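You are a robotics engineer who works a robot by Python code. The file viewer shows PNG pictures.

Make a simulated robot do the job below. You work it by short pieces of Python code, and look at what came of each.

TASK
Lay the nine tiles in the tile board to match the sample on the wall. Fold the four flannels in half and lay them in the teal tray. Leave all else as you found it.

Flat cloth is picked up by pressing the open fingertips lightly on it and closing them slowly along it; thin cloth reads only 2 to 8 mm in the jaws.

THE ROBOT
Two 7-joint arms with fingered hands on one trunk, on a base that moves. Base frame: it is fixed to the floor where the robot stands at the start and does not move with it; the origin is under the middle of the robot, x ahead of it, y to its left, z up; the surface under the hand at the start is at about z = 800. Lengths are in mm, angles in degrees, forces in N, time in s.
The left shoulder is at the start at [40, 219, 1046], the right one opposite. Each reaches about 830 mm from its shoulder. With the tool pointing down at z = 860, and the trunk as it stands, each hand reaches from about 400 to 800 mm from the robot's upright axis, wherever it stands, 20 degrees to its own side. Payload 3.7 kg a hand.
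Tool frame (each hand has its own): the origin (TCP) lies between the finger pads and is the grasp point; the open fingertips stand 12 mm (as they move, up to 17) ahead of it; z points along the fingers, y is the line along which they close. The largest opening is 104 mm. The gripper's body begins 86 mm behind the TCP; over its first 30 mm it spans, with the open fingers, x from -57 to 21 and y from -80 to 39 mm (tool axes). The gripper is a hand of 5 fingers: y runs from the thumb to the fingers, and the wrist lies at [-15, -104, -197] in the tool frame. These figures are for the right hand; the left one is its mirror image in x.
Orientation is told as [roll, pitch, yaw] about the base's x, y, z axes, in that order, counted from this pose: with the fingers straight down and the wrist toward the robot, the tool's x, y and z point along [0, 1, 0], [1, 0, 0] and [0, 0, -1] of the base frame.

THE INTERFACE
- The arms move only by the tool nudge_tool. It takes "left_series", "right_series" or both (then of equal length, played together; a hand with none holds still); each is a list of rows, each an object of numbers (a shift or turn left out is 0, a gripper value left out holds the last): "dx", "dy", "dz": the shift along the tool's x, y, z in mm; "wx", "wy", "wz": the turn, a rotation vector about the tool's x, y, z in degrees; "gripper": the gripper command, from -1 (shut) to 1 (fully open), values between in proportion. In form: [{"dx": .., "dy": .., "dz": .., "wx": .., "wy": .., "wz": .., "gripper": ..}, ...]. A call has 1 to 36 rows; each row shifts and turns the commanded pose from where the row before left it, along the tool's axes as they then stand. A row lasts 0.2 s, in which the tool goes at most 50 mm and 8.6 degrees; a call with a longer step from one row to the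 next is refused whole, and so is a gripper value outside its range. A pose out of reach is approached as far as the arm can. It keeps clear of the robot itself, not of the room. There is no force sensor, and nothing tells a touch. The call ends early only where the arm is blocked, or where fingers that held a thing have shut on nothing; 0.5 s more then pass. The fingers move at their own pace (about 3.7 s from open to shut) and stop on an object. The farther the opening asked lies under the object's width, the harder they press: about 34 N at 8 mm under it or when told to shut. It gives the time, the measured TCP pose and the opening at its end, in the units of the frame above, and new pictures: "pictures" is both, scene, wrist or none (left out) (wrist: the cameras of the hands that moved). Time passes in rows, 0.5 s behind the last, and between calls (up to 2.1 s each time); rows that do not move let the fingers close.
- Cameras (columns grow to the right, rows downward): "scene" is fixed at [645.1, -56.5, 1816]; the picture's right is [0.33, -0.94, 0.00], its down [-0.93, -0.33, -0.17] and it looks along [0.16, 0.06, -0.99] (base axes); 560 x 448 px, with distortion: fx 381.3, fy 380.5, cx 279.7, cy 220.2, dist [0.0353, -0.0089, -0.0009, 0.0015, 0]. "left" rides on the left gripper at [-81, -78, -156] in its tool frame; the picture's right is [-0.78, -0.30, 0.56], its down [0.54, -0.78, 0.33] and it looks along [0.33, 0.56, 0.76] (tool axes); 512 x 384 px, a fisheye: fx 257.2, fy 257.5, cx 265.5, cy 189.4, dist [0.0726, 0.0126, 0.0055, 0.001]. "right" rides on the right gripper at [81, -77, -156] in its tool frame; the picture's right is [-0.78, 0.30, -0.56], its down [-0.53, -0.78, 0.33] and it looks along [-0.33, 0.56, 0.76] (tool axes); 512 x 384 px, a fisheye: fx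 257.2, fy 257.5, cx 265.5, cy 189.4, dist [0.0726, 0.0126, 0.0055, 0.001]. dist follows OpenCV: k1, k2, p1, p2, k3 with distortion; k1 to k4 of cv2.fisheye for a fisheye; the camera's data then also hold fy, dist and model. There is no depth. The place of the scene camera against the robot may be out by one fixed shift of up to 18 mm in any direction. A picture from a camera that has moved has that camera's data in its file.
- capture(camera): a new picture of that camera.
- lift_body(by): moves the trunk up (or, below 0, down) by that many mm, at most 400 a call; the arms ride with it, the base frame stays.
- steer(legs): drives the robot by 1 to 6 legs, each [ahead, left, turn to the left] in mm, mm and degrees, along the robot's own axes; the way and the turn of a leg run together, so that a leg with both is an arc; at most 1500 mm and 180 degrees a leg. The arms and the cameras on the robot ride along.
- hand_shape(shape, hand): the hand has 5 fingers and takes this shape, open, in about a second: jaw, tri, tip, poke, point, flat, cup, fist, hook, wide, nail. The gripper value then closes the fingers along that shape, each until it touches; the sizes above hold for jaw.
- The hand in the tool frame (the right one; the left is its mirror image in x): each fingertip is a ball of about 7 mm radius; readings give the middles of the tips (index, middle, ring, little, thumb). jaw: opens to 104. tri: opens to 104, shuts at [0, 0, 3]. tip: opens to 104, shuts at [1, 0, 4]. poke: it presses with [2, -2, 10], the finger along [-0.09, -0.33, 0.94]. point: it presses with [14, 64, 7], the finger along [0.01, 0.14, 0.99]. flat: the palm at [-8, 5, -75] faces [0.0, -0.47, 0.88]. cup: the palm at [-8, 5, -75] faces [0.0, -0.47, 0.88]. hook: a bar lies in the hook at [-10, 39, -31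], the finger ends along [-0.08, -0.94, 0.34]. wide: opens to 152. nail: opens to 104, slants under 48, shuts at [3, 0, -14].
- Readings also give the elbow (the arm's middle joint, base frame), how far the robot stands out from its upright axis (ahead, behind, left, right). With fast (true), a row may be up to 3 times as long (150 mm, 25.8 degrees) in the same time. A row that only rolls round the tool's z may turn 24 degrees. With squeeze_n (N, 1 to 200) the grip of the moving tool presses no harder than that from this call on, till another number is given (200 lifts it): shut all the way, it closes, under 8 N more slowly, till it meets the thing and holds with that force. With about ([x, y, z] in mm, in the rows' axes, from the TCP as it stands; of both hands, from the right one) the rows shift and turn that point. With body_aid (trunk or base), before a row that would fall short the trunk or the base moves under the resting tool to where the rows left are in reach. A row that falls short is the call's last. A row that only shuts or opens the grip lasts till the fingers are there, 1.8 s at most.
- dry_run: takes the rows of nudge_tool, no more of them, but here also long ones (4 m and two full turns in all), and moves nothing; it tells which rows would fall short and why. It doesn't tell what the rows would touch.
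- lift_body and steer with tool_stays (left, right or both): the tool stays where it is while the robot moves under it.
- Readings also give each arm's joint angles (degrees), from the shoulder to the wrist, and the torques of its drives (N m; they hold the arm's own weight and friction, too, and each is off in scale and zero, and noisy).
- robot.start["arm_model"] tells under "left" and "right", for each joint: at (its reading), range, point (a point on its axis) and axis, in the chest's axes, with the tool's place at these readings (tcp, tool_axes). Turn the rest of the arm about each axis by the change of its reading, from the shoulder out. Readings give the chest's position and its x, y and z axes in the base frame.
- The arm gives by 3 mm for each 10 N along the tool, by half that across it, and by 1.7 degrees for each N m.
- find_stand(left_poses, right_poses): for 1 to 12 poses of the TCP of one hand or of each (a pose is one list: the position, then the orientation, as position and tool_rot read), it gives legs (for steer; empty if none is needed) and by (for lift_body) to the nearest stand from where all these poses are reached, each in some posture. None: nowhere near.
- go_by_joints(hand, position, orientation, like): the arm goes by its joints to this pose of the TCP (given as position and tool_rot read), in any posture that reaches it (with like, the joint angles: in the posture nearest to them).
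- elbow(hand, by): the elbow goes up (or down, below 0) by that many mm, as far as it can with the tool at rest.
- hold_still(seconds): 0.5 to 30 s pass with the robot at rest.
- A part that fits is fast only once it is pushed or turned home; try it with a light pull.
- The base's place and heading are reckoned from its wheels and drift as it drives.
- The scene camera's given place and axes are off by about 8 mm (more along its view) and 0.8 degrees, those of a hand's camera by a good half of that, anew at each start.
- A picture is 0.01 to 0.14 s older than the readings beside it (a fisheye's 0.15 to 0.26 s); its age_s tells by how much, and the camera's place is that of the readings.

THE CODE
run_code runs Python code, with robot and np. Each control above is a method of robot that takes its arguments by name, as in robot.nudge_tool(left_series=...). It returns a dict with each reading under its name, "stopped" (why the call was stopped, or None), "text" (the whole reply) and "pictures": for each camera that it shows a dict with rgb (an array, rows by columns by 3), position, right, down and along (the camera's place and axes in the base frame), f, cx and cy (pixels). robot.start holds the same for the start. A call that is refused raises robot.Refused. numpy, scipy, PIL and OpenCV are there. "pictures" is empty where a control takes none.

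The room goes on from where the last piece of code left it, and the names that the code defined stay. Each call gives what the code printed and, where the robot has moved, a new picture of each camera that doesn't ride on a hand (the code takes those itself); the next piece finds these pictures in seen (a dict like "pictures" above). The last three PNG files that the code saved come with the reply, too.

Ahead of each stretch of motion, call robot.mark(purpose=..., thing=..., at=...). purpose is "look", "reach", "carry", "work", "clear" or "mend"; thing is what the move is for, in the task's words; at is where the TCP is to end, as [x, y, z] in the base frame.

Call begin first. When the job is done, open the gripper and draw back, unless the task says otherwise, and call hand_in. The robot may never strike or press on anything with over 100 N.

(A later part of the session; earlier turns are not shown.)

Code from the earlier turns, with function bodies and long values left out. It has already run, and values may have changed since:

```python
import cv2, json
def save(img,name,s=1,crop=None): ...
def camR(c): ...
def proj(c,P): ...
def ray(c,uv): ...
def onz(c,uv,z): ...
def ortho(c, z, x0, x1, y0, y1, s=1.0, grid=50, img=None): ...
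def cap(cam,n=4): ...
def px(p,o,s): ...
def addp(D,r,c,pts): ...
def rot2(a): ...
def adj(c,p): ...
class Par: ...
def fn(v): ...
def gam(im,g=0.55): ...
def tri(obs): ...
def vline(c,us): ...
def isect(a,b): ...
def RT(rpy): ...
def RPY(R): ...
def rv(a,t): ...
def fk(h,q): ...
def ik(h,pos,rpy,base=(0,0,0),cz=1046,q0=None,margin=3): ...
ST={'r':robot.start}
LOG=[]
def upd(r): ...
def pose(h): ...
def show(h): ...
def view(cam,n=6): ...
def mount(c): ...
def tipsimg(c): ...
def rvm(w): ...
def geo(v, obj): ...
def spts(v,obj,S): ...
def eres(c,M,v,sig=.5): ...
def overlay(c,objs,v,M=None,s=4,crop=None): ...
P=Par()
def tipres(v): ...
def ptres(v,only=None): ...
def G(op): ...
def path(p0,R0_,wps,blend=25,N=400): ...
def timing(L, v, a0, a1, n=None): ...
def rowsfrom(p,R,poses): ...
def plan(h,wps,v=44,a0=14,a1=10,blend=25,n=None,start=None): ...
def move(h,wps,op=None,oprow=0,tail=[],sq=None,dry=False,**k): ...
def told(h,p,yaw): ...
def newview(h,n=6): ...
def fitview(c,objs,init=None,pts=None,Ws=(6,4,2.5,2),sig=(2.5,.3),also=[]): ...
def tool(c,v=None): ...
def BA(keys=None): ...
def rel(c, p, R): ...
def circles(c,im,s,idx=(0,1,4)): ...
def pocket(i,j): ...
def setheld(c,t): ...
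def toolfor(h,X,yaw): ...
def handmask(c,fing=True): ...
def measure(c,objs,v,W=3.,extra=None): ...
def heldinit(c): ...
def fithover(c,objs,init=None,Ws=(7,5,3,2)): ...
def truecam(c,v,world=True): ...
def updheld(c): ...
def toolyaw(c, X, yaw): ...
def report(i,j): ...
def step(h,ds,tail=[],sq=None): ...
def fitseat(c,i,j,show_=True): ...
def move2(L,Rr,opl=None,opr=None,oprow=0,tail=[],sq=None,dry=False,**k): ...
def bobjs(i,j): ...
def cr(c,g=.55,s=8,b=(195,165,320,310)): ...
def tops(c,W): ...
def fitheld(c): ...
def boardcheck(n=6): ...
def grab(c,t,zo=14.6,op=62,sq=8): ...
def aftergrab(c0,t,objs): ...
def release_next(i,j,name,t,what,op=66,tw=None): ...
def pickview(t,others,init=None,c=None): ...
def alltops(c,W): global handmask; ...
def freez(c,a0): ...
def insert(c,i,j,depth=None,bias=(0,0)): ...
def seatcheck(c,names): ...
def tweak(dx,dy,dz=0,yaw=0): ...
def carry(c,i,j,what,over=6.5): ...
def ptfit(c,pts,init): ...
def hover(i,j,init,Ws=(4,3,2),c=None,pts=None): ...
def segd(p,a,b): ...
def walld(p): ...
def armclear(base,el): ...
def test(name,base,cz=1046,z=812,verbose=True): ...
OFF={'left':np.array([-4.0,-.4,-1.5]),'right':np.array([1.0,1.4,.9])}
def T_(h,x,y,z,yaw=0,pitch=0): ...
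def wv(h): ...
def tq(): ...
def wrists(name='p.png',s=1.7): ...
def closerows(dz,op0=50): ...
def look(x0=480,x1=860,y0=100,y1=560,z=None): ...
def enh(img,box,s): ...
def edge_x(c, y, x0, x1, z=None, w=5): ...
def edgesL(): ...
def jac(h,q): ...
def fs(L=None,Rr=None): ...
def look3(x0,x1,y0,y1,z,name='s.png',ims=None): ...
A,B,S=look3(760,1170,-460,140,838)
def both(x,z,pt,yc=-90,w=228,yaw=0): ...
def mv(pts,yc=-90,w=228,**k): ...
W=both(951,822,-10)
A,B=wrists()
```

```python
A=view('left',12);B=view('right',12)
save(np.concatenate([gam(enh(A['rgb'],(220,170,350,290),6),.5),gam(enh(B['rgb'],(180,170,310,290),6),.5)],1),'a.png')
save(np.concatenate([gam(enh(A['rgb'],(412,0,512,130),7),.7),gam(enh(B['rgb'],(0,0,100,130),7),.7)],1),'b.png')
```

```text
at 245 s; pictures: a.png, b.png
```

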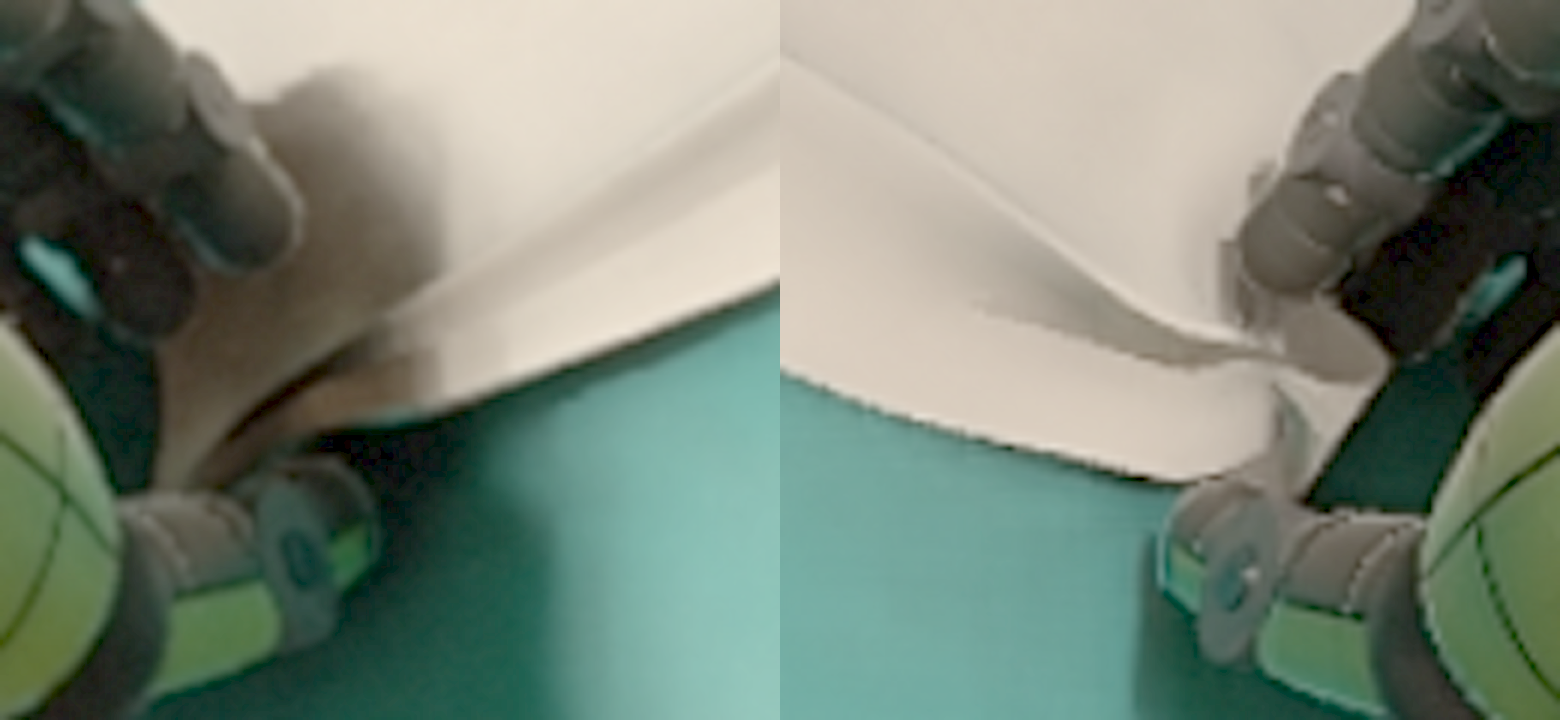

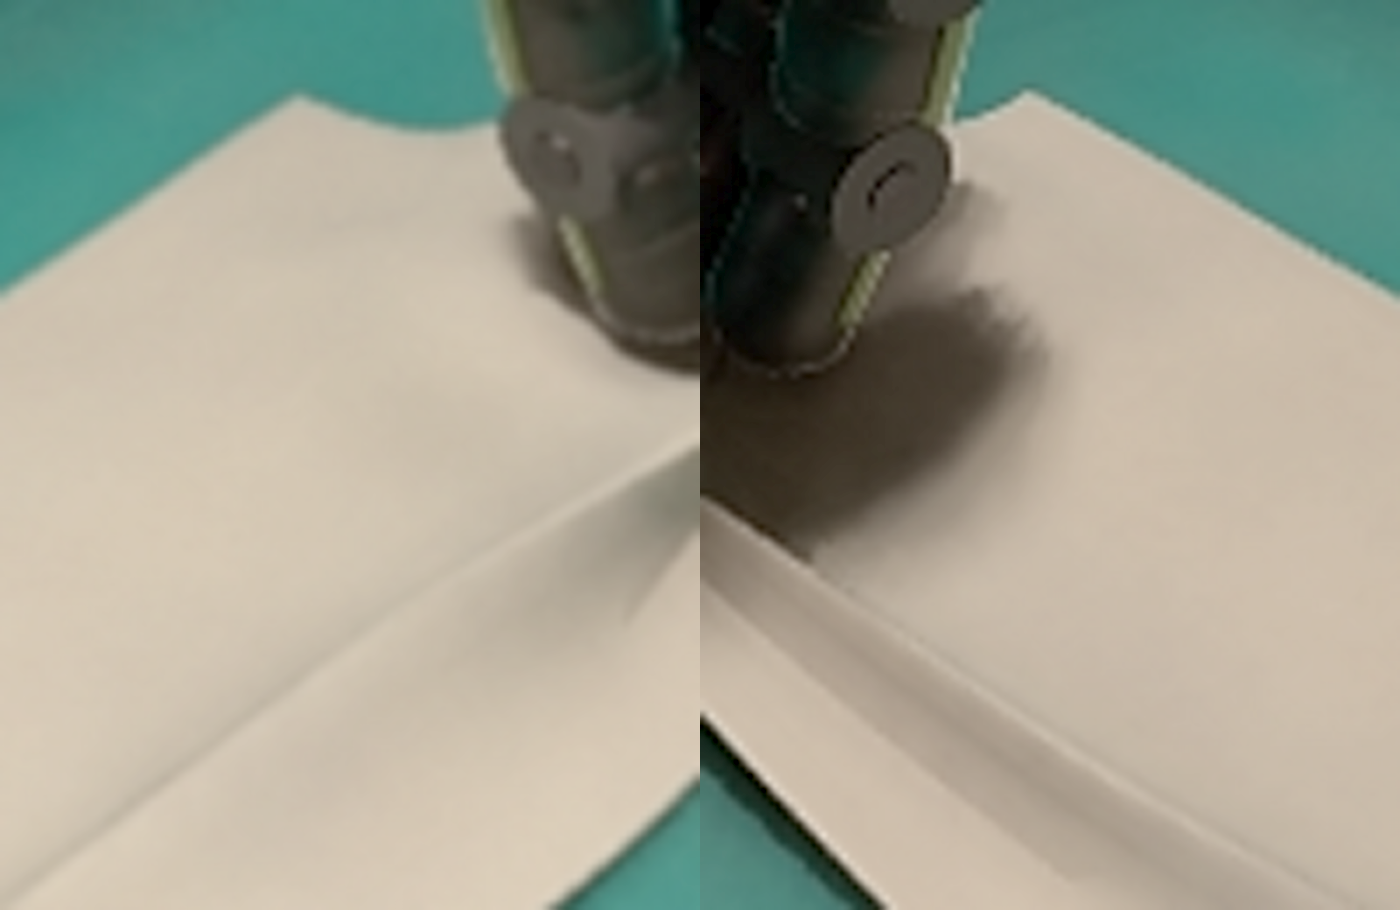

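```python
robot.mark(purpose='clear',thing='white flannel',at=[900,-90,930])
r=mv([(926,820,-5),(912,835,-3),(900,925,0)],opl=40,opr=40,oprow=3,v=18,a0=4,a1=6,blend=10); tq()
A,B=wrists(); look3(860,1140,-300,120,804,ims=(A,B,view('scene',6)))
```

```text
L [904.6, 24.6, 926.3] 40.5 [15.48, 0.43, 5.8, 0.84, -0.48, 0.48, -0.06] | R [898.8, -206.3, 925.0] 38.2 [15.5, -0.61, 5.35, -0.74, -0.57, -0.18, 0.08]
at 247 s; pictures: scene, p.png, s.png
```

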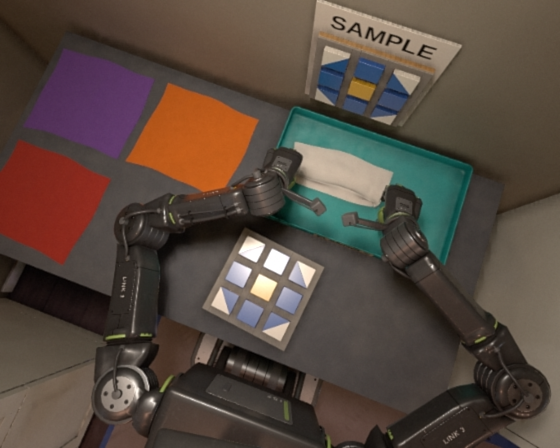

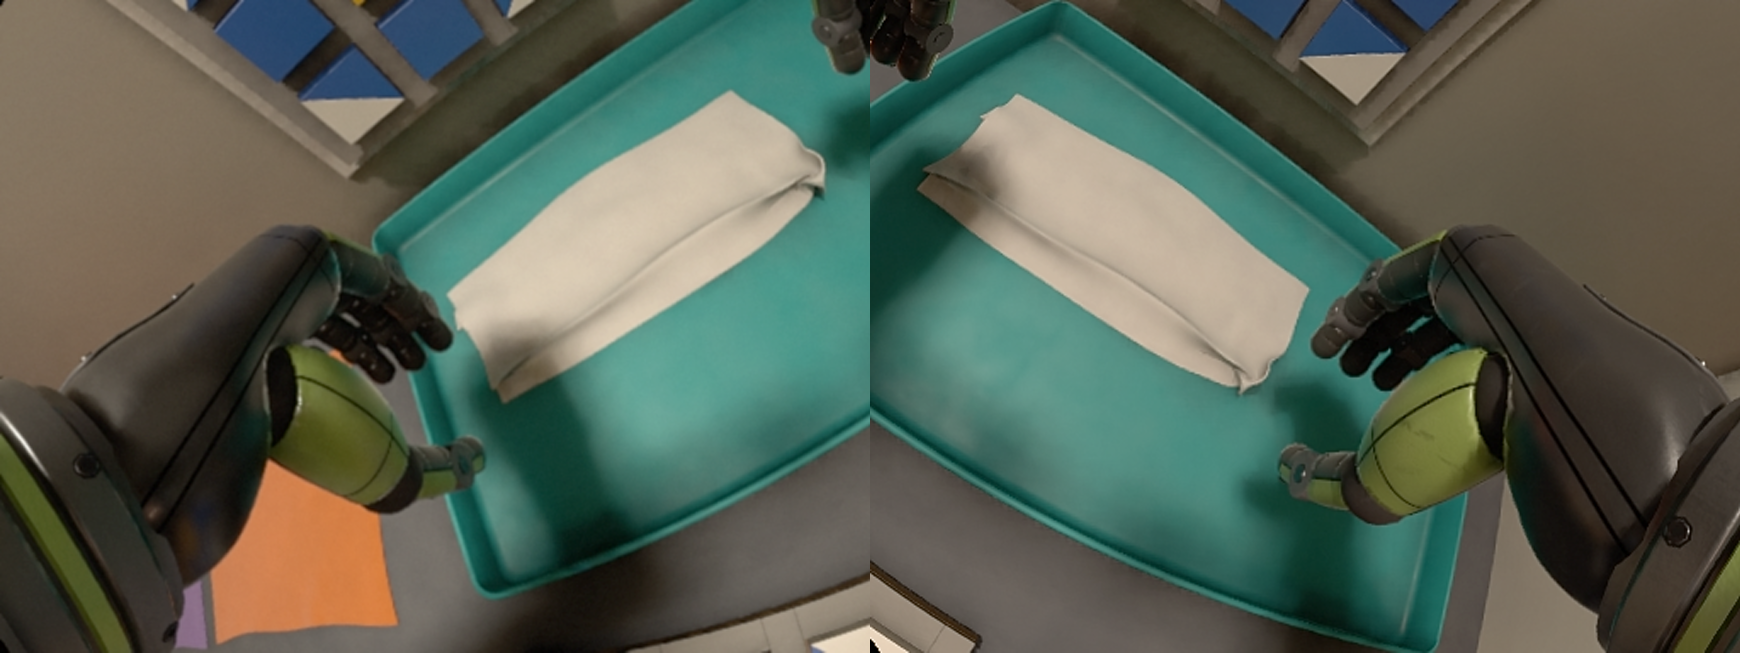

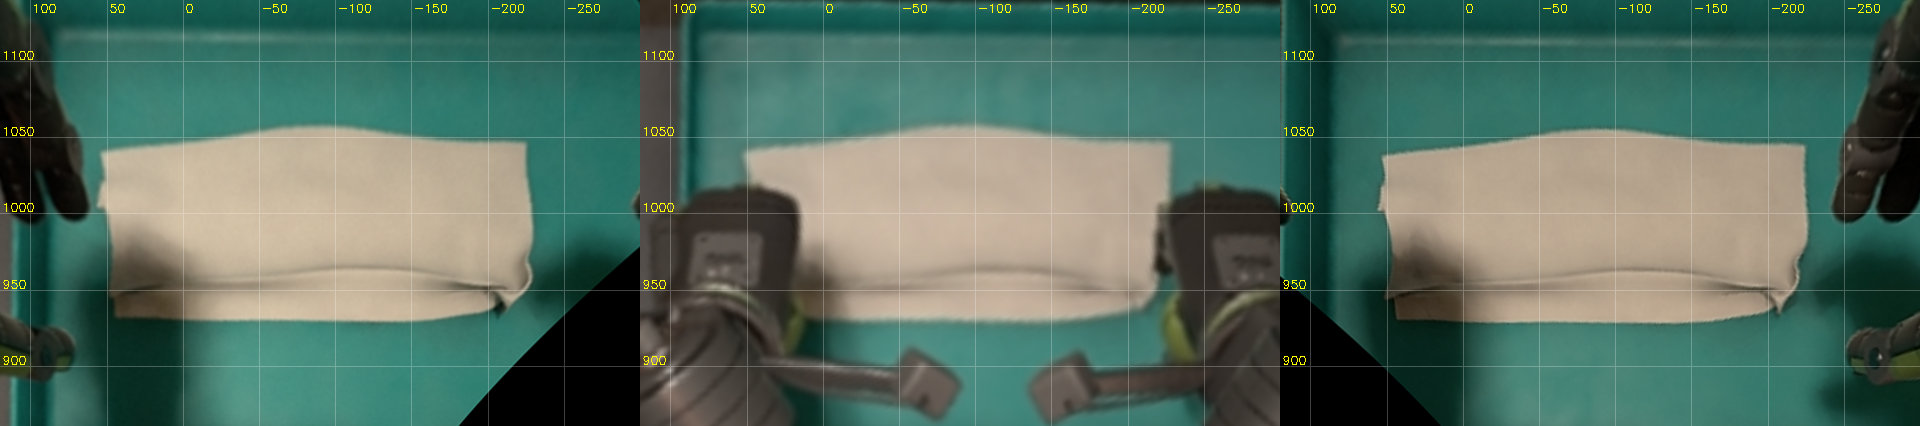

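```python
def relief(cs,x0,x1,y0,y1,z,name='a.png',s=4,gain=25,sig=12):
    out=[]
    for c in cs:
        o=ortho(truecam(c,P.v),z,x0,x1,y0,y1,s,grid=False) if True else None
        g=np.asarray(o,np.float32).mean(2); m=(g>np.percentile(g,45)*.0+110).astype(np.float32)
        b=cv2.GaussianBlur(g*m,(0,0),sig*s)/np.maximum(cv2.GaussianBlur(m,(0,0),sig*s),1e-3)
        out.append(np.clip(128+gain*cv2.GaussianBlur(g-b,(0,0),s*.8),0,255).astype(np.uint8))
    save(np.concatenate(out,0)[...,None].repeat(3,2),name)
A=newview('left',30); P.add('e'+A['id'],np.r_[OFF['left']-P.v['aleft'][:3],0,0,0])
B=newview('right',30); P.add('e'+B['id'],np.r_[OFF['right']-P.v['aright'][:3],0,0,0])
try: relief([A,B],915,1075,-250,80,804,gain=18)
except Exception as e: print(e)
save(np.concatenate([gam(enh(A['rgb'],(245,160,335,250),8),.8),gam(enh(B['rgb'],(0,45,110,135),8),.8)],1),'b.png')
save(np.concatenate([gam(enh(A['rgb'],(410,45,500,135),8),.8),gam(enh(B['rgb'],(180,155,270,245),8),.8)],1),'c.png')
```

```text
at 247 s; pictures: a.png, b.png, c.png
```

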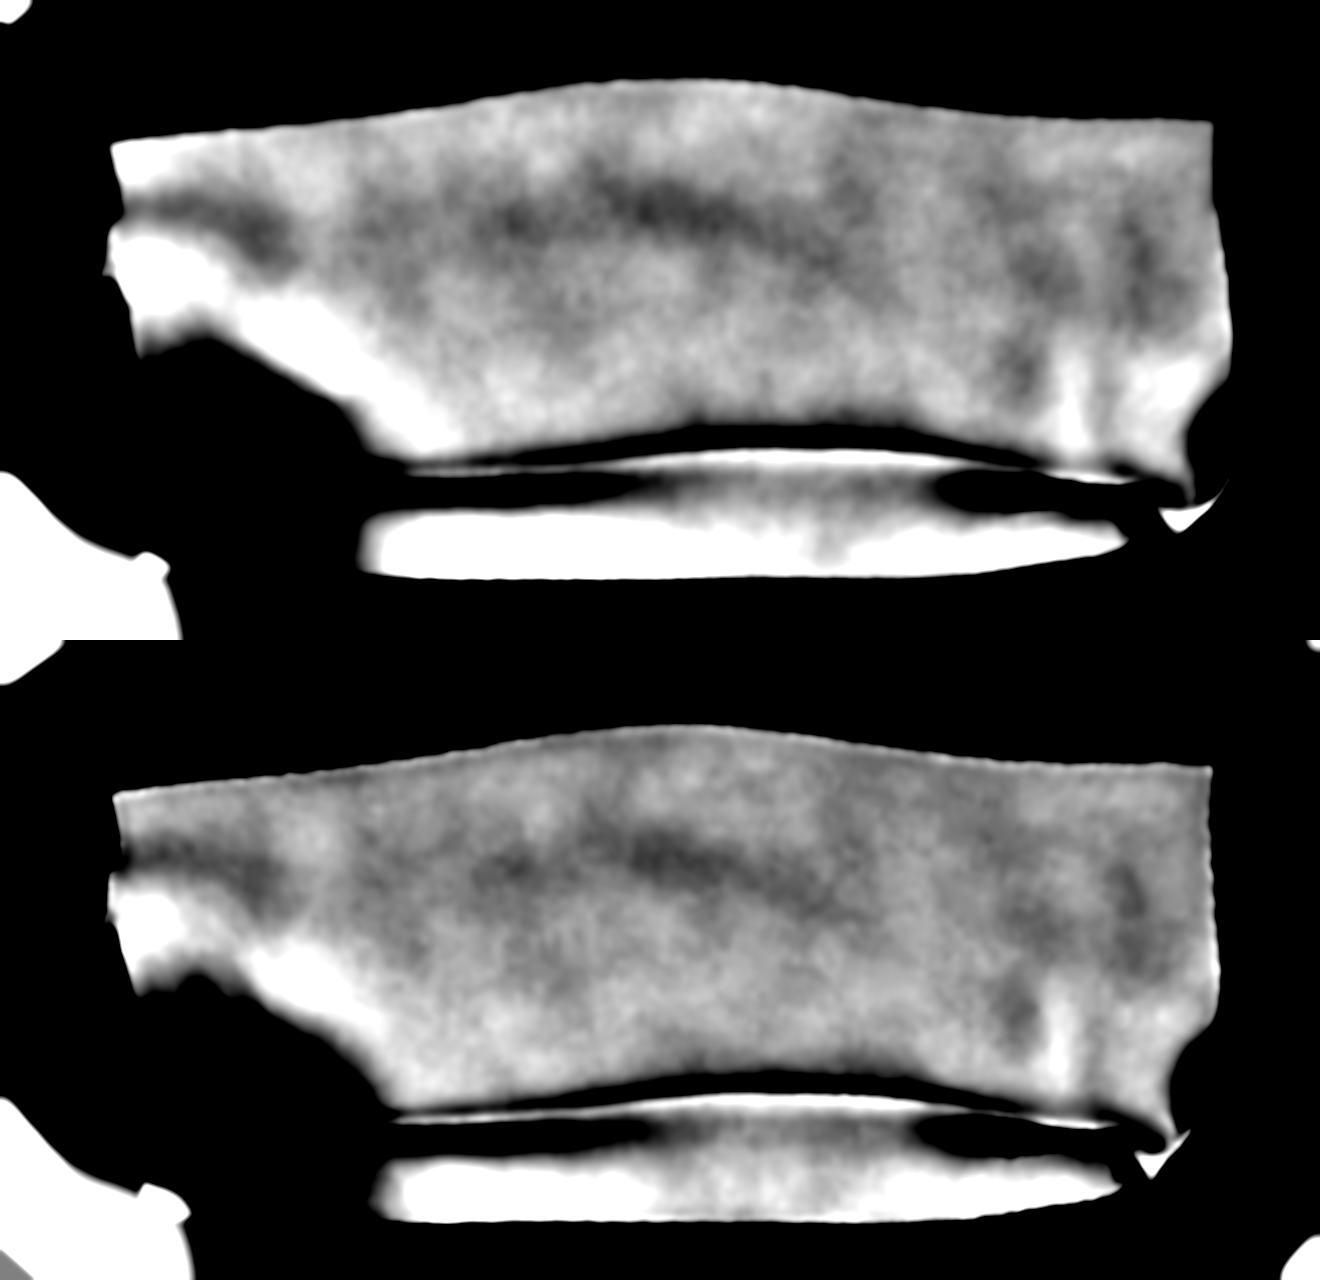

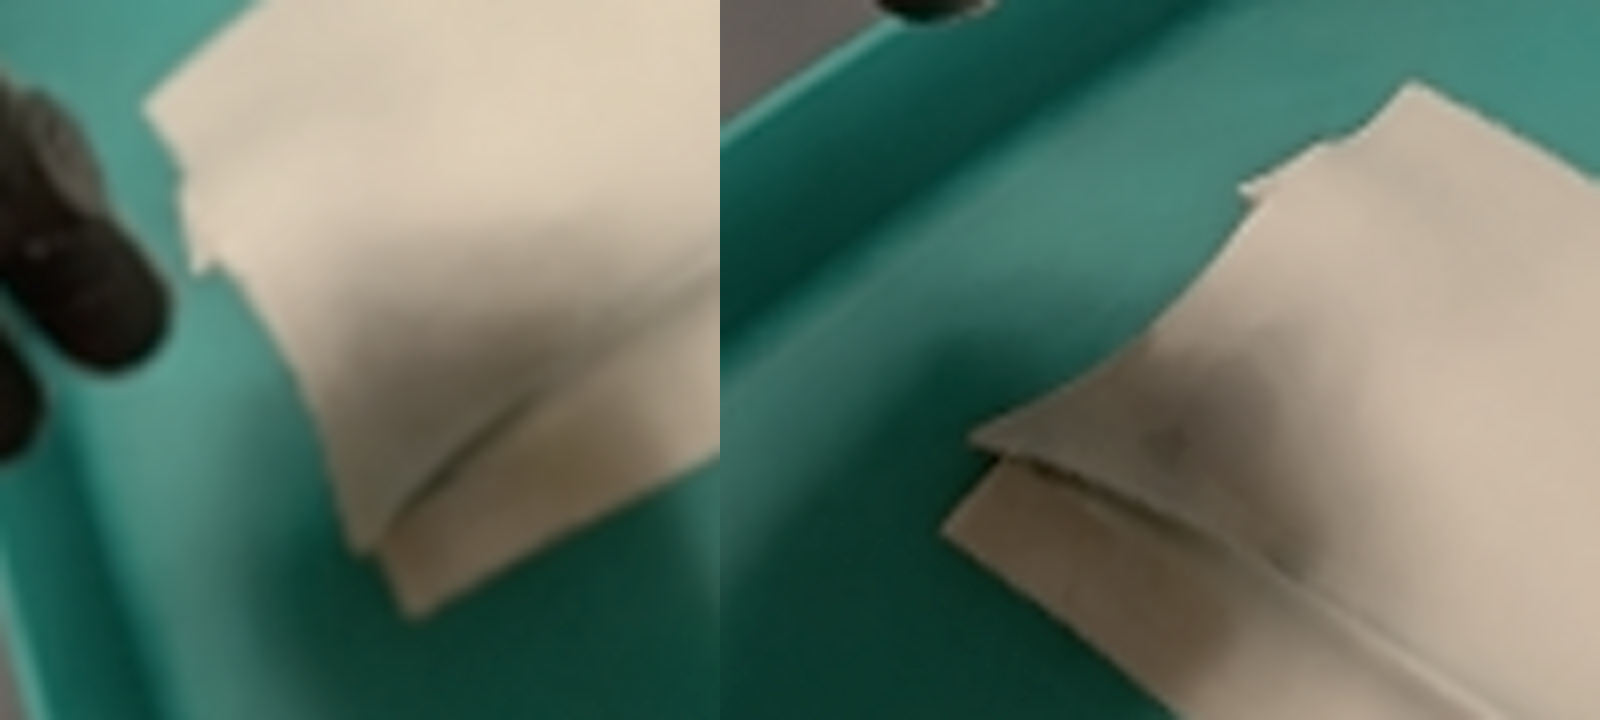

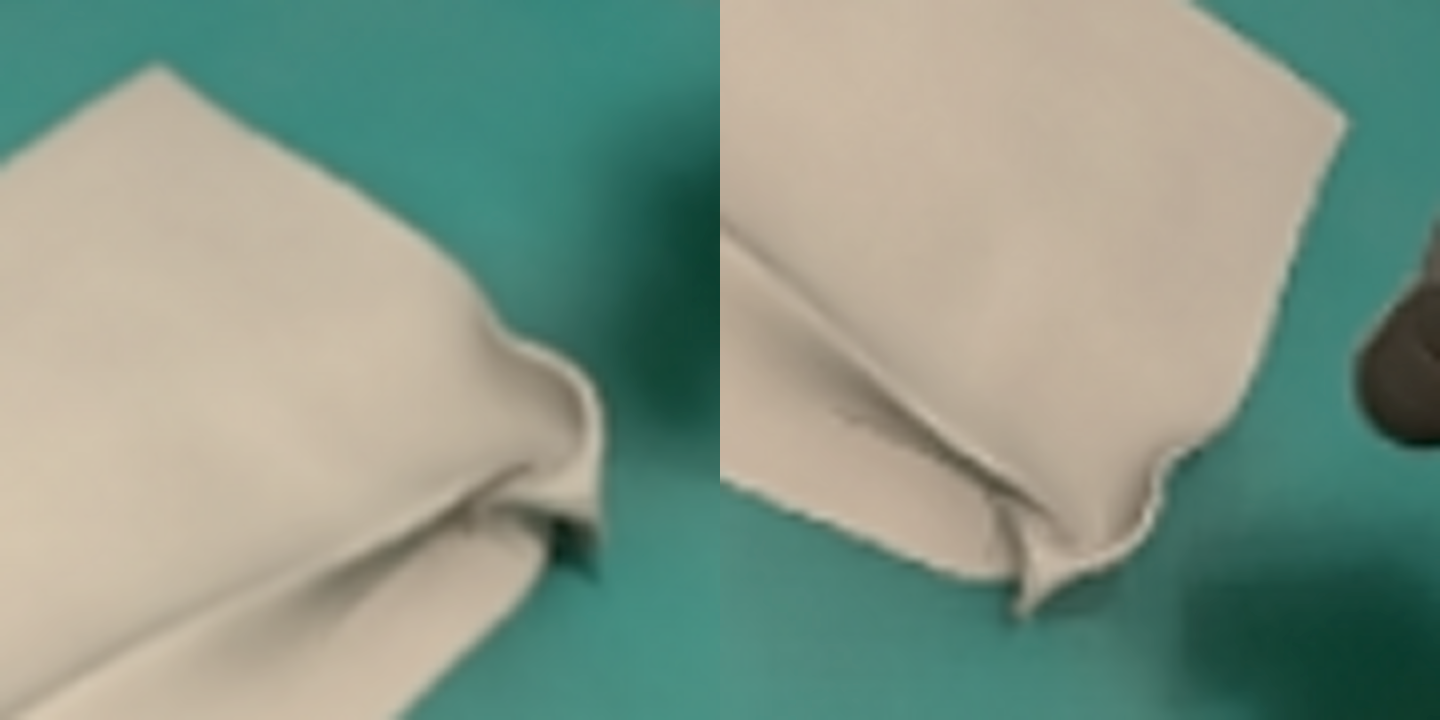

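```python
Lw=[T_('left',936,20,870,-8,-1),T_('left',942,20,820,-8,-1)]
Rw=[T_('right',936,-188,870,8,-1),T_('right',942,-188,820,8,-1)]
move2(Lw,Rw,dry=True,v=25)
for l in LOG[-6:]: print(l['time_s'],l['left_position'],l['left_joint torques'],l['right_position'],l['right_joint torques'])
print(ST['r']['text'][-900:])
```

```text
6 every row is in reach
left fingertips at the last pose, as now bent (base frame): [[972.0, 11.0, 818.0], [975.0, 28.0, 818.0], [977.0, 44.0, 822.0], [981.0, 59.0, 834.0], [919.0, 24.0, 818.0]]
right fingertips at the last pose, as now bent (base frame): [[967.0, -180.0, 815.0], [969.0, -196.0, 815.0], [972.0, -213.0, 819.0], [976.0, -228.0, 831.0], [913.0, -193.0, 815.0]]
233.8 [875.0, 24.0, 995.0] [14.15, 0.89, 5.49, 0.01, -0.82, 0.38, -0.02] [872.4, -203.7, 993.3] [14.3, -0.06, 5.09, -1.19, -0.85, -0.03, 0.09]
238.3 [1077.9, 24.5, 941.7] [17.0, 0.38, 5.18, 1.76, -0.96, 0.37, 0.0] [1073.6, -205.3, 938.8] [17.85, 0.52, 4.98, -0.48, -0.83, -0.08, 0.02]
242.4 [962.3, 25.5, 828.6] [14.47, 0.76, 4.44, 0.82, -0.46, 0.16, -0.08] [956.8, -205.0, 825.0] [16.08, 0.78, 5.09, -0.37, -0.71, -0.01, 0.0]
244.0 [954.3, 24.6, 822.8] [15.5, -0.36, 5.43, 1.53, -0.68, 0.42, 0.01] [950.7, -205.8, 820.6] [16.35, 0.32, 5.37, 0.42, -0.65, -0.09, 0.08]
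244.6 [954.3, 24.4, 822.9] [14.96, -0.33, 5.88, 2.39, -0.66, 0.45, -0.03] [950.7, -205.7, 820.6] [16.26, 0.53, 5.31, 0.44, -0.67, -0.11, 0.07]
247.2 [904.6, 24.6, 926.3] [15.48, 0.43, 5.8, 0.84, -0.48, 0.48, -0.06] [898.8, -206.3, 925.0] [15.5, -0.61, 5.35, -0.74, -0.57, -0.18, 0.08]
, 47.8, -97.1, 55.6]
left_joint torques: [15.48, 0.43, 5.8, 0.84, -0.48, 0.48, -0.06]
left_elbow: [670.9, 272.9, 999.0]
right_position: [898.8, -206.3, 925.0]
right_tool_rot: [0.1, 0.0, 0.3]
right_opening: 38.2
right_shape: jaw
right_fingertips: [[6.5, 27.3, 3.7], [-10.9, 27.4, 4.3], [-28.3, 26.7, 0.3], [-42.5, 29.3, -12.1], [-0.6, -28.4, 3.5]]
right_joint angles: [101.0, 39.4, -90.2, 99.5, -113.0, 76.9, -117.4]
right_joint torques: [15.5, -0.61, 5.35, -0.74, -0.57, -0.18, 0.08]
right_elbow: [631.1, -465.9, 1093.9]
left joints allow a turn about the tool's z of: [120.0, -110.0]
right joints allow a turn about the tool's z of: [120.0, -40.0]
trunk travel left (down, up): [-281.0, 190.0]
robot x, y, heading: [337.0, -61.2, 0.1]
stands out: [630.0, 410.0, 410.0, 470.0]
chest position: [340.4, -61.3, 1043.8]
chest axes: [[1.0, 0.0008, -0.0024], [-0.0008, 1.0, 0.0004], [0.0024, -0.0004, 1.0]]
at 247 s; pictures: scene
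```

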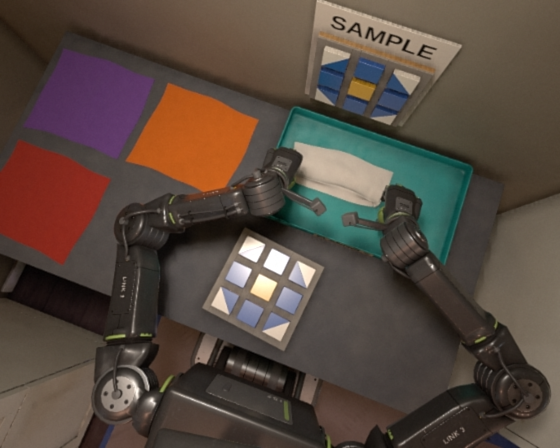

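```python
robot.mark(purpose='mend',thing='white flannel',at=[942,-84,814])
Lw=[T_('left',938,20,862,-8,-1),T_('left',942,20,830,-8,-1),T_('left',942,20,813.5,-8,-1)]
Rw=[T_('right',938,-188,862,8,-1),T_('right',942,-188,830,8,-1),T_('right',942,-188,812.5,8,-1)]
r=move2(Lw,Rw,opl=26,opr=26,v=22,a0=8,a1=3); tq(); print(Lw[-1][0],Rw[-1][0],r['left_tool_rot'],r['right_tool_rot'])
A,B=wrists()
```

```text
L [946.0, 20.4, 818.9] 25.8 [12.52, 0.15, 2.89, 0.73, 0.01, 0.05, -0.04] | R [941.2, -188.6, 814.0] 25.1 [14.03, 0.2, 3.55, -0.24, -0.15, -0.04, 0.01]
[946.   20.4 815. ] [ 941.  -189.4  811.6] [0.2, -1.5, -7.8] [0.2, -1.1, 8.1]
at 250 s; pictures: scene, p.png
```

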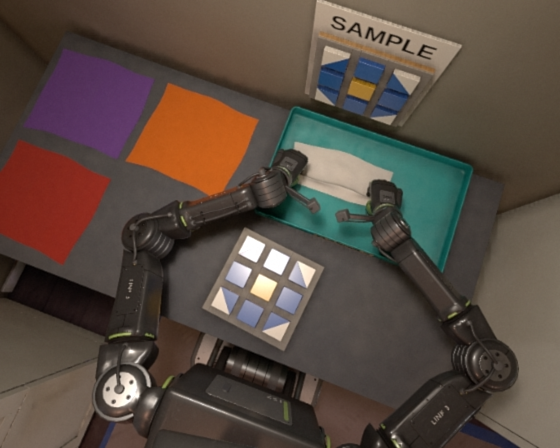

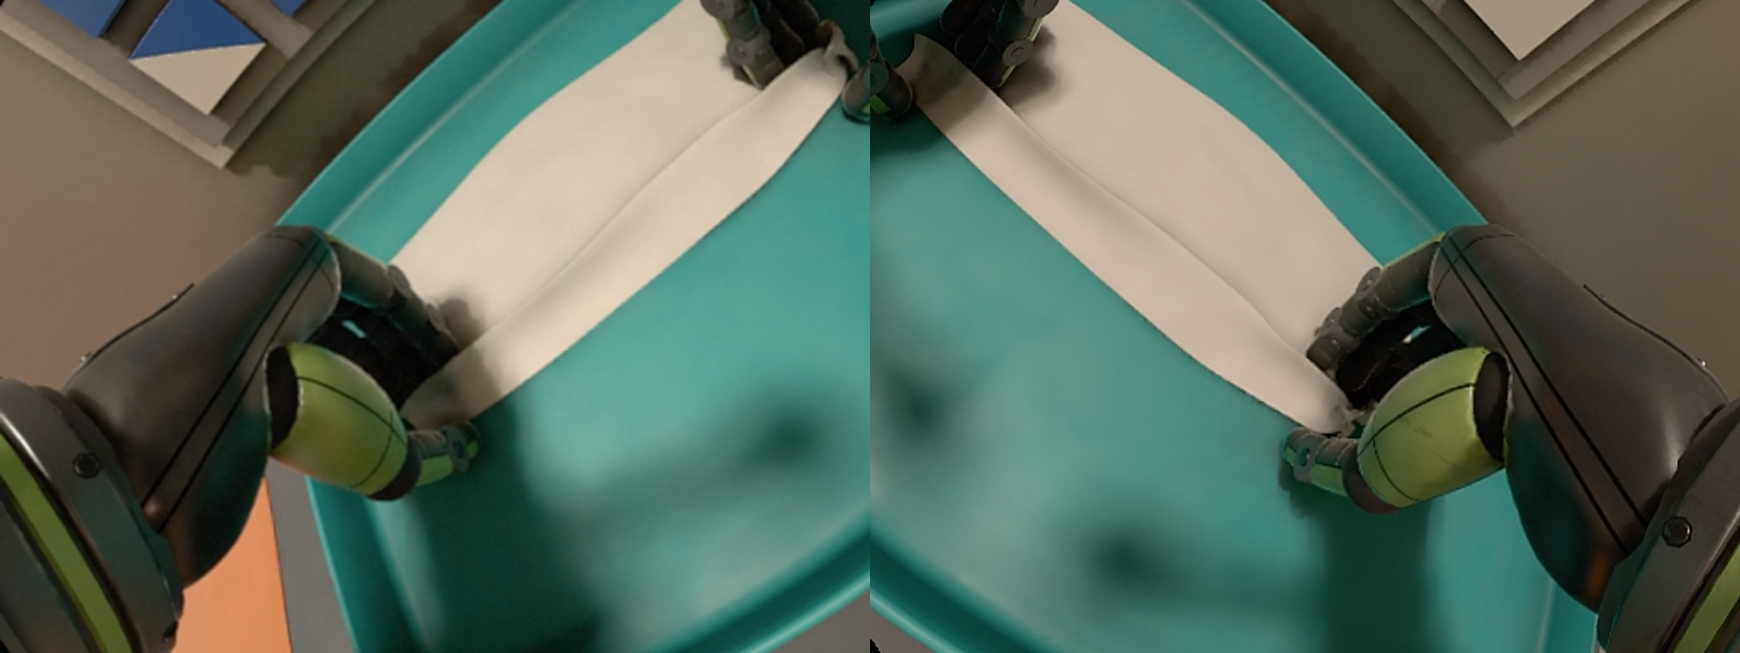

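```python
r=upd(robot.nudge_tool(left_series=[{},{'gripper':-1},{}],right_series=[{'dz':1},{'gripper':-1},{}])); tq(); show('left'); show('right')
wrists('a.png')
if not r['stopped']:
    Lw=[T_('left',946,20,850,-8,-3),T_('left',1010,20,945,-8,-22)]
    Rw=[T_('right',946,-188,850,8,-3),T_('right',1010,-188,945,8,-22)]
    r=move2(Lw,Rw,v=20,a0=5,a1=5); tq()
A,B=wrists(); S=view('scene',4); save(gam(enh(S['rgb'],(250,90,480,290),5),.8),'sc.png')
```

```text
L [946.3, 20.3, 819.1] 0.0 [11.76, 0.55, 3.06, 0.72, 0.03, 0.09, -0.07] | R [941.6, -188.3, 814.5] 0.0 [13.1, 1.07, 2.48, 0.44, 0.01, 0.18, 0.03]
left t 251.9 [946.3, 20.3, 819.1] [0.1, -1.5, -7.8] open 0.0 
  tips [[-6.0, 4.0, 4.9], [7.8, 4.5, 3.4], [27.5, 0.3, 1.2], [42.8, 1.7, -12.2], [0.3, -7.3, 3.1]] 
  q [69.4, 24.2, -64.5, 85.8, 41.6, -77.5, 46.4] tq [11.76, 0.55, 3.06, 0.72, 0.03, 0.09, -0.07] elb [659.0, 272.1, 948.0]
right t 251.9 [941.6, -188.3, 814.5] [0.2, -1.2, 8.1] open 0.0 
  tips [[5.7, 3.4, 5.3], [-11.2, 4.1, 4.0], [-27.8, -0.8, -0.3], [-42.8, 2.0, -12.4], [-0.5, -7.2, 3.5]] 
  q [88.6, 34.9, -94.3, 89.3, -122.1, 60.3, -123.8] tq [13.1, 1.07, 2.48, 0.44, 0.01, 0.18, 0.03] elb [650.0, -445.0, 1036.9]
L [1014.8, 19.4, 941.4] 0.0 [15.8, 0.26, 5.48, 0.8, -0.82, 0.47, -0.08] | R [1008.8, -190.2, 939.3] 0.0 [16.65, 0.97, 5.32, -0.72, -0.83, -0.18, 0.0]
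at 256 s; pictures: scene, a.png, p.png, sc.png
```

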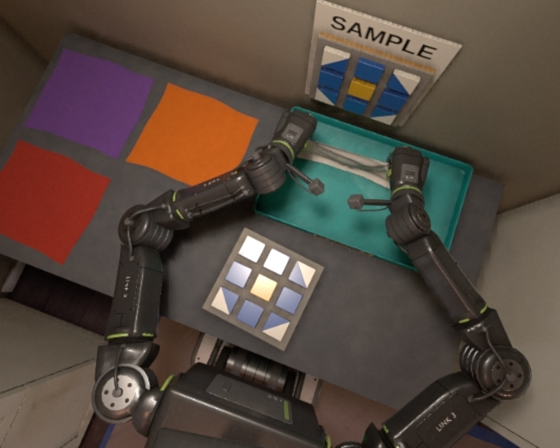

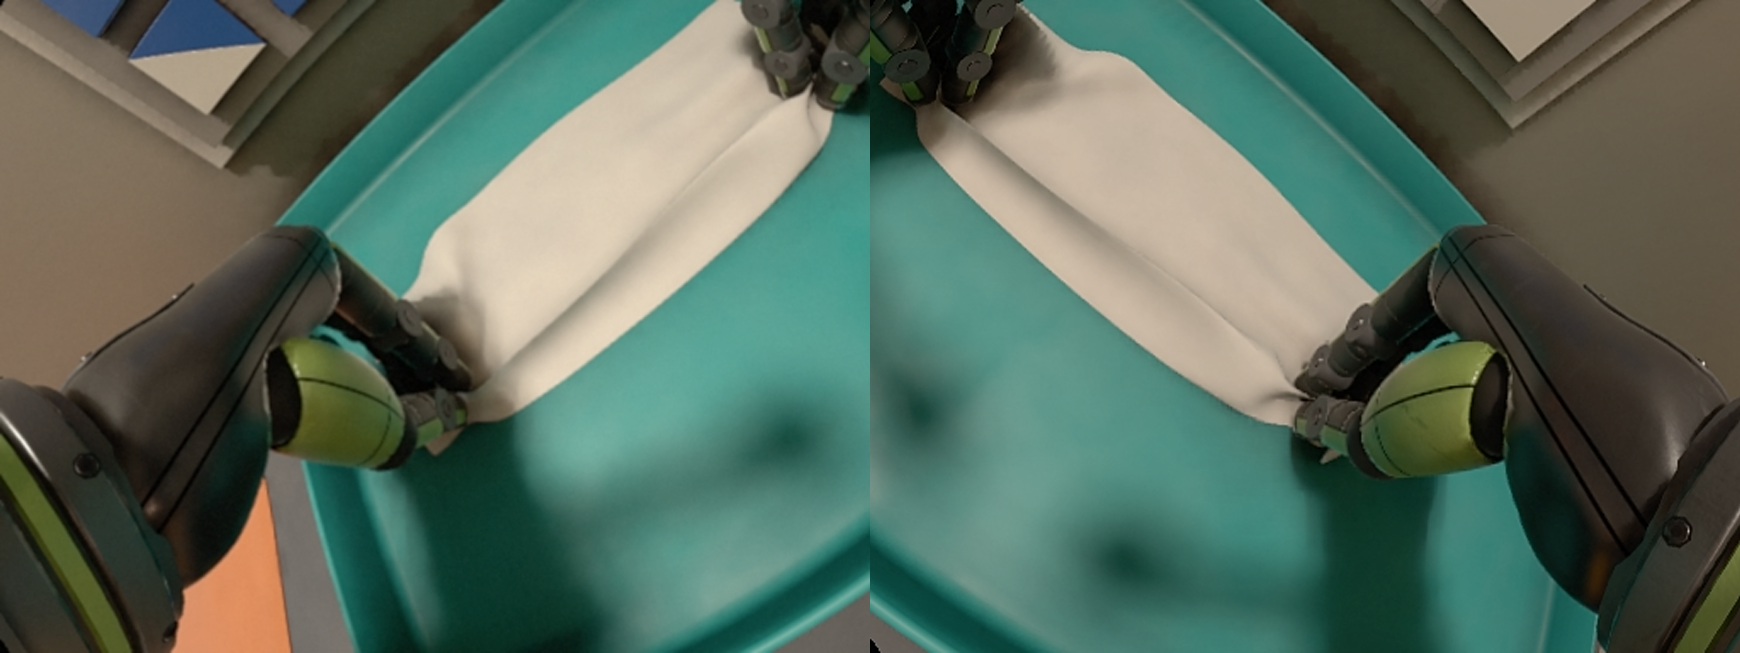

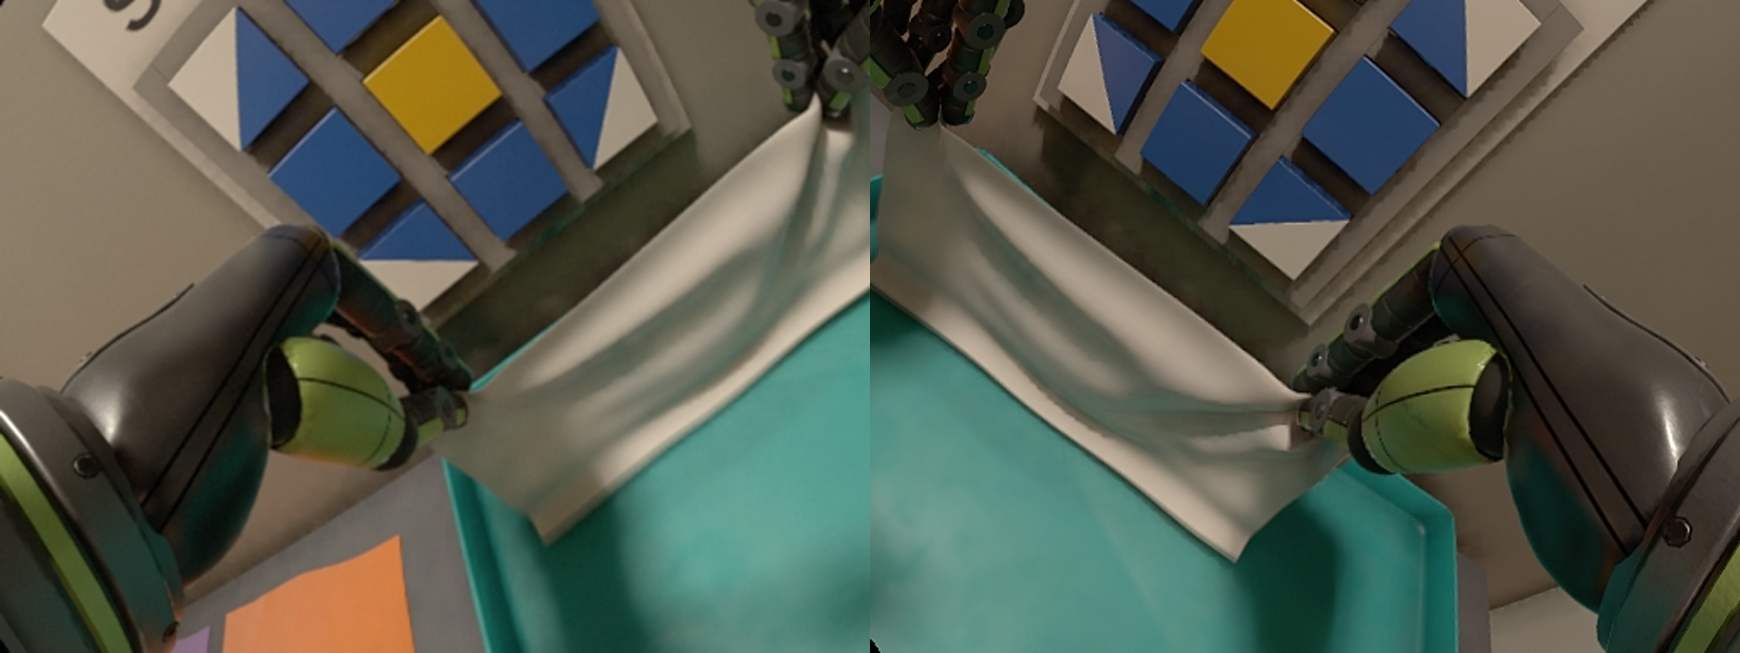

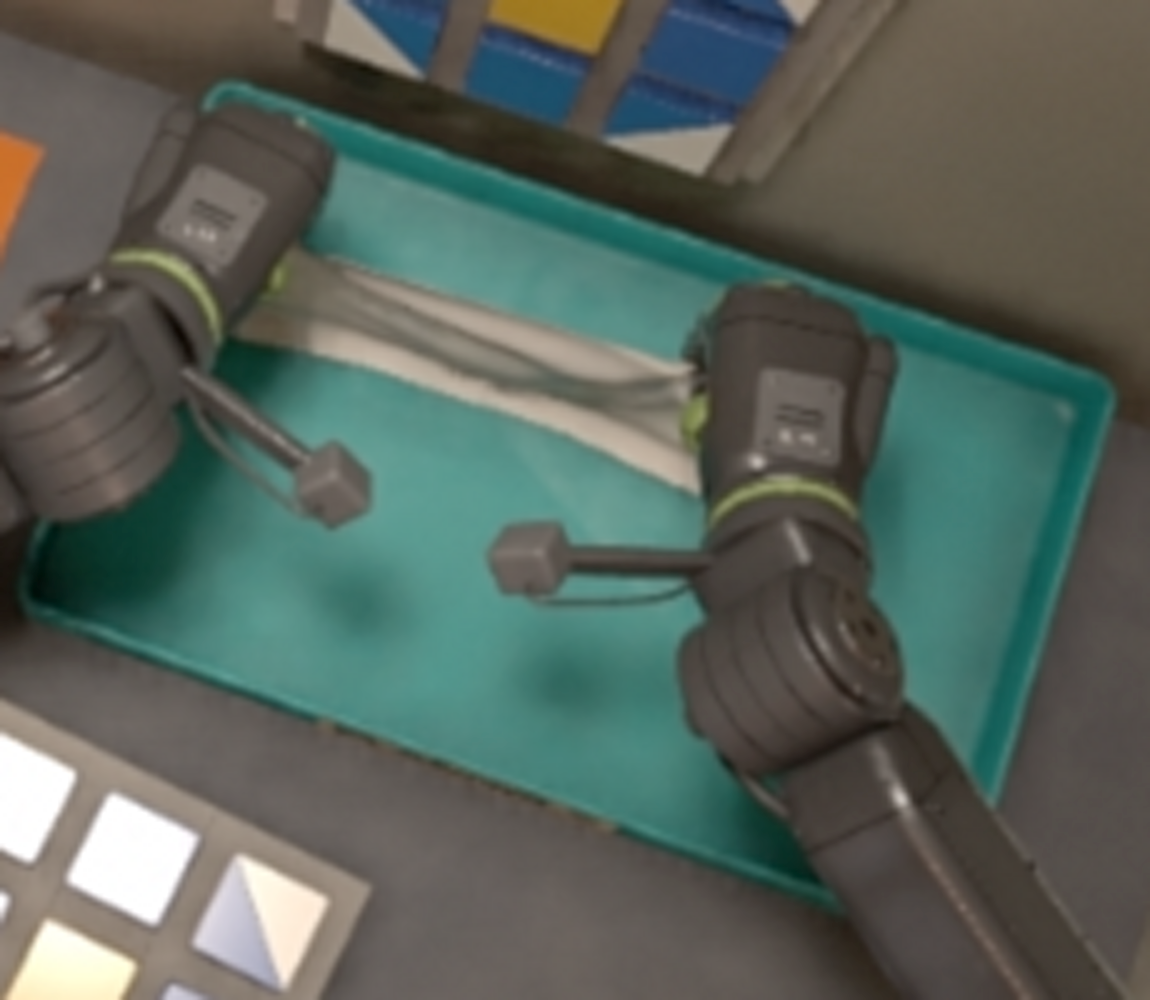

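```python
look3(880,1140,-300,120,803,ims=(A,B,S))
for z in (803,815,830):
    print(z,[[edge_x(c,y,930,1010,z) for y in (-20,-90,-150)] for c in (A,S,B)])
for z in (803,815,830):
    print(z,onz(truecam(A,P.v),np.array([548,545])/1.7,z),onz(truecam(B,P.v),np.array([1238-870,560])/1.7,z))
```

```text
803 [[1006.8, 1007.5, 1007.8], [1006.8, 1007.8, 1007.8], [1007.2, 1007.2, 1007.0]]
815 [[1000.2, 1002.0, 1002.2], [1002.2, 1004.0, 1004.5], [1000.5, 1000.8, 1000.8]]
830 [[992.2, 994.0, 993.8], [997.0, 998.5, 999.0], [992.0, 992.8, 992.5]]
803 [[995.8   50.76 803.  ]] [[ 998.66 -235.69  803.  ]]
815 [[989.91  46.21 815.  ]] [[ 992.69 -230.47  815.  ]]
830 [[982.55  40.52 830.  ]] [[ 985.24 -223.94  830.  ]]
at 256 s; pictures: s.png
```

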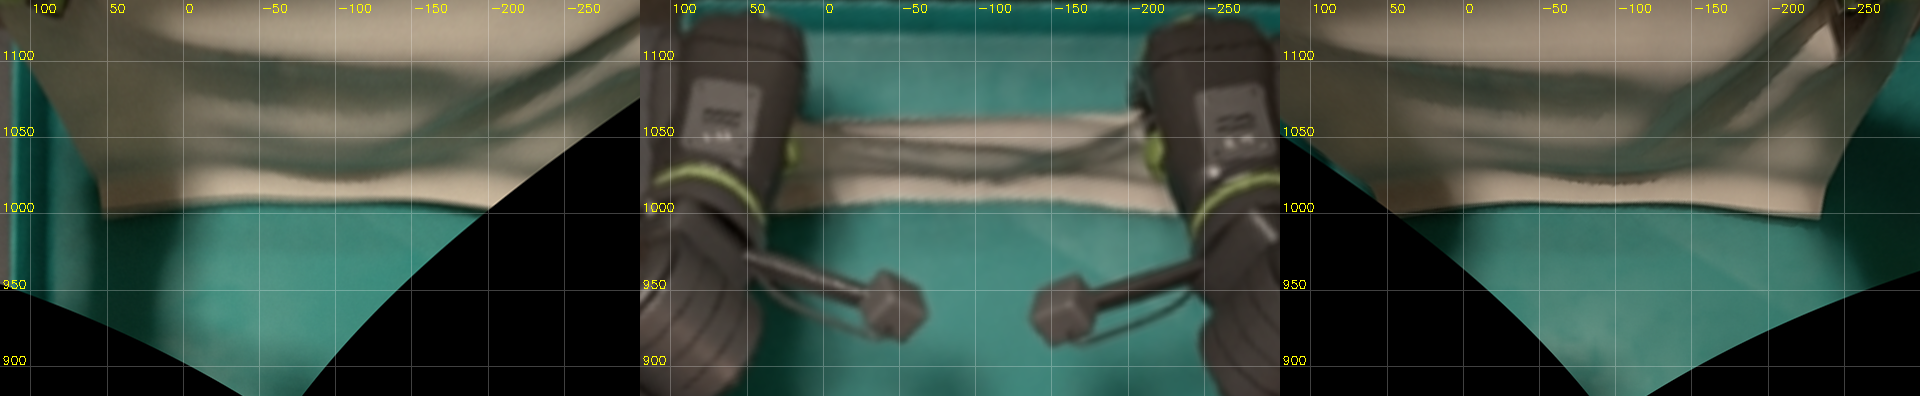

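```python
def mvy(pts,yl=20,yr=-188,yaw=8,**k):
    return move2([T_('left',x,yl,z,-yaw,pt) for x,z,pt in pts],[T_('right',x,yr,z,yaw,pt) for x,z,pt in pts],**k)
robot.mark(purpose='mend',thing='white flannel',at=[882,-84,824])
r=mvy([(1040,975,-28),(1078,978,-33)],v=16,a0=6,a1=4); tq()
A,B=wrists('a.png')
r=mvy([(1062,962,-31),(1025,940,-26),(882,825,-6)],v=16,a0=7,a1=4); tq()
A,B=wrists(); look3(830,1140,-300,120,804,ims=(A,B,view('scene',6)))
```

```text
L [1082.0, 20.2, 979.6] 0.0 [17.05, 1.38, 4.64, 1.59, -0.83, 0.6, -0.04] | R [1076.8, -189.3, 977.3] 0.0 [17.91, 1.64, 5.36, -0.11, -0.82, -0.23, 0.07]
L [886.7, 19.8, 826.5] 0.0 [12.9, 2.64, 5.2, 1.44, -0.85, -0.09, -0.1] | R [881.1, -189.5, 823.3] 0.0 [14.87, 2.01, 4.91, 0.03, -0.66, 0.23, -0.02]
at 263 s; pictures: scene, a.png, p.png, s.png
```

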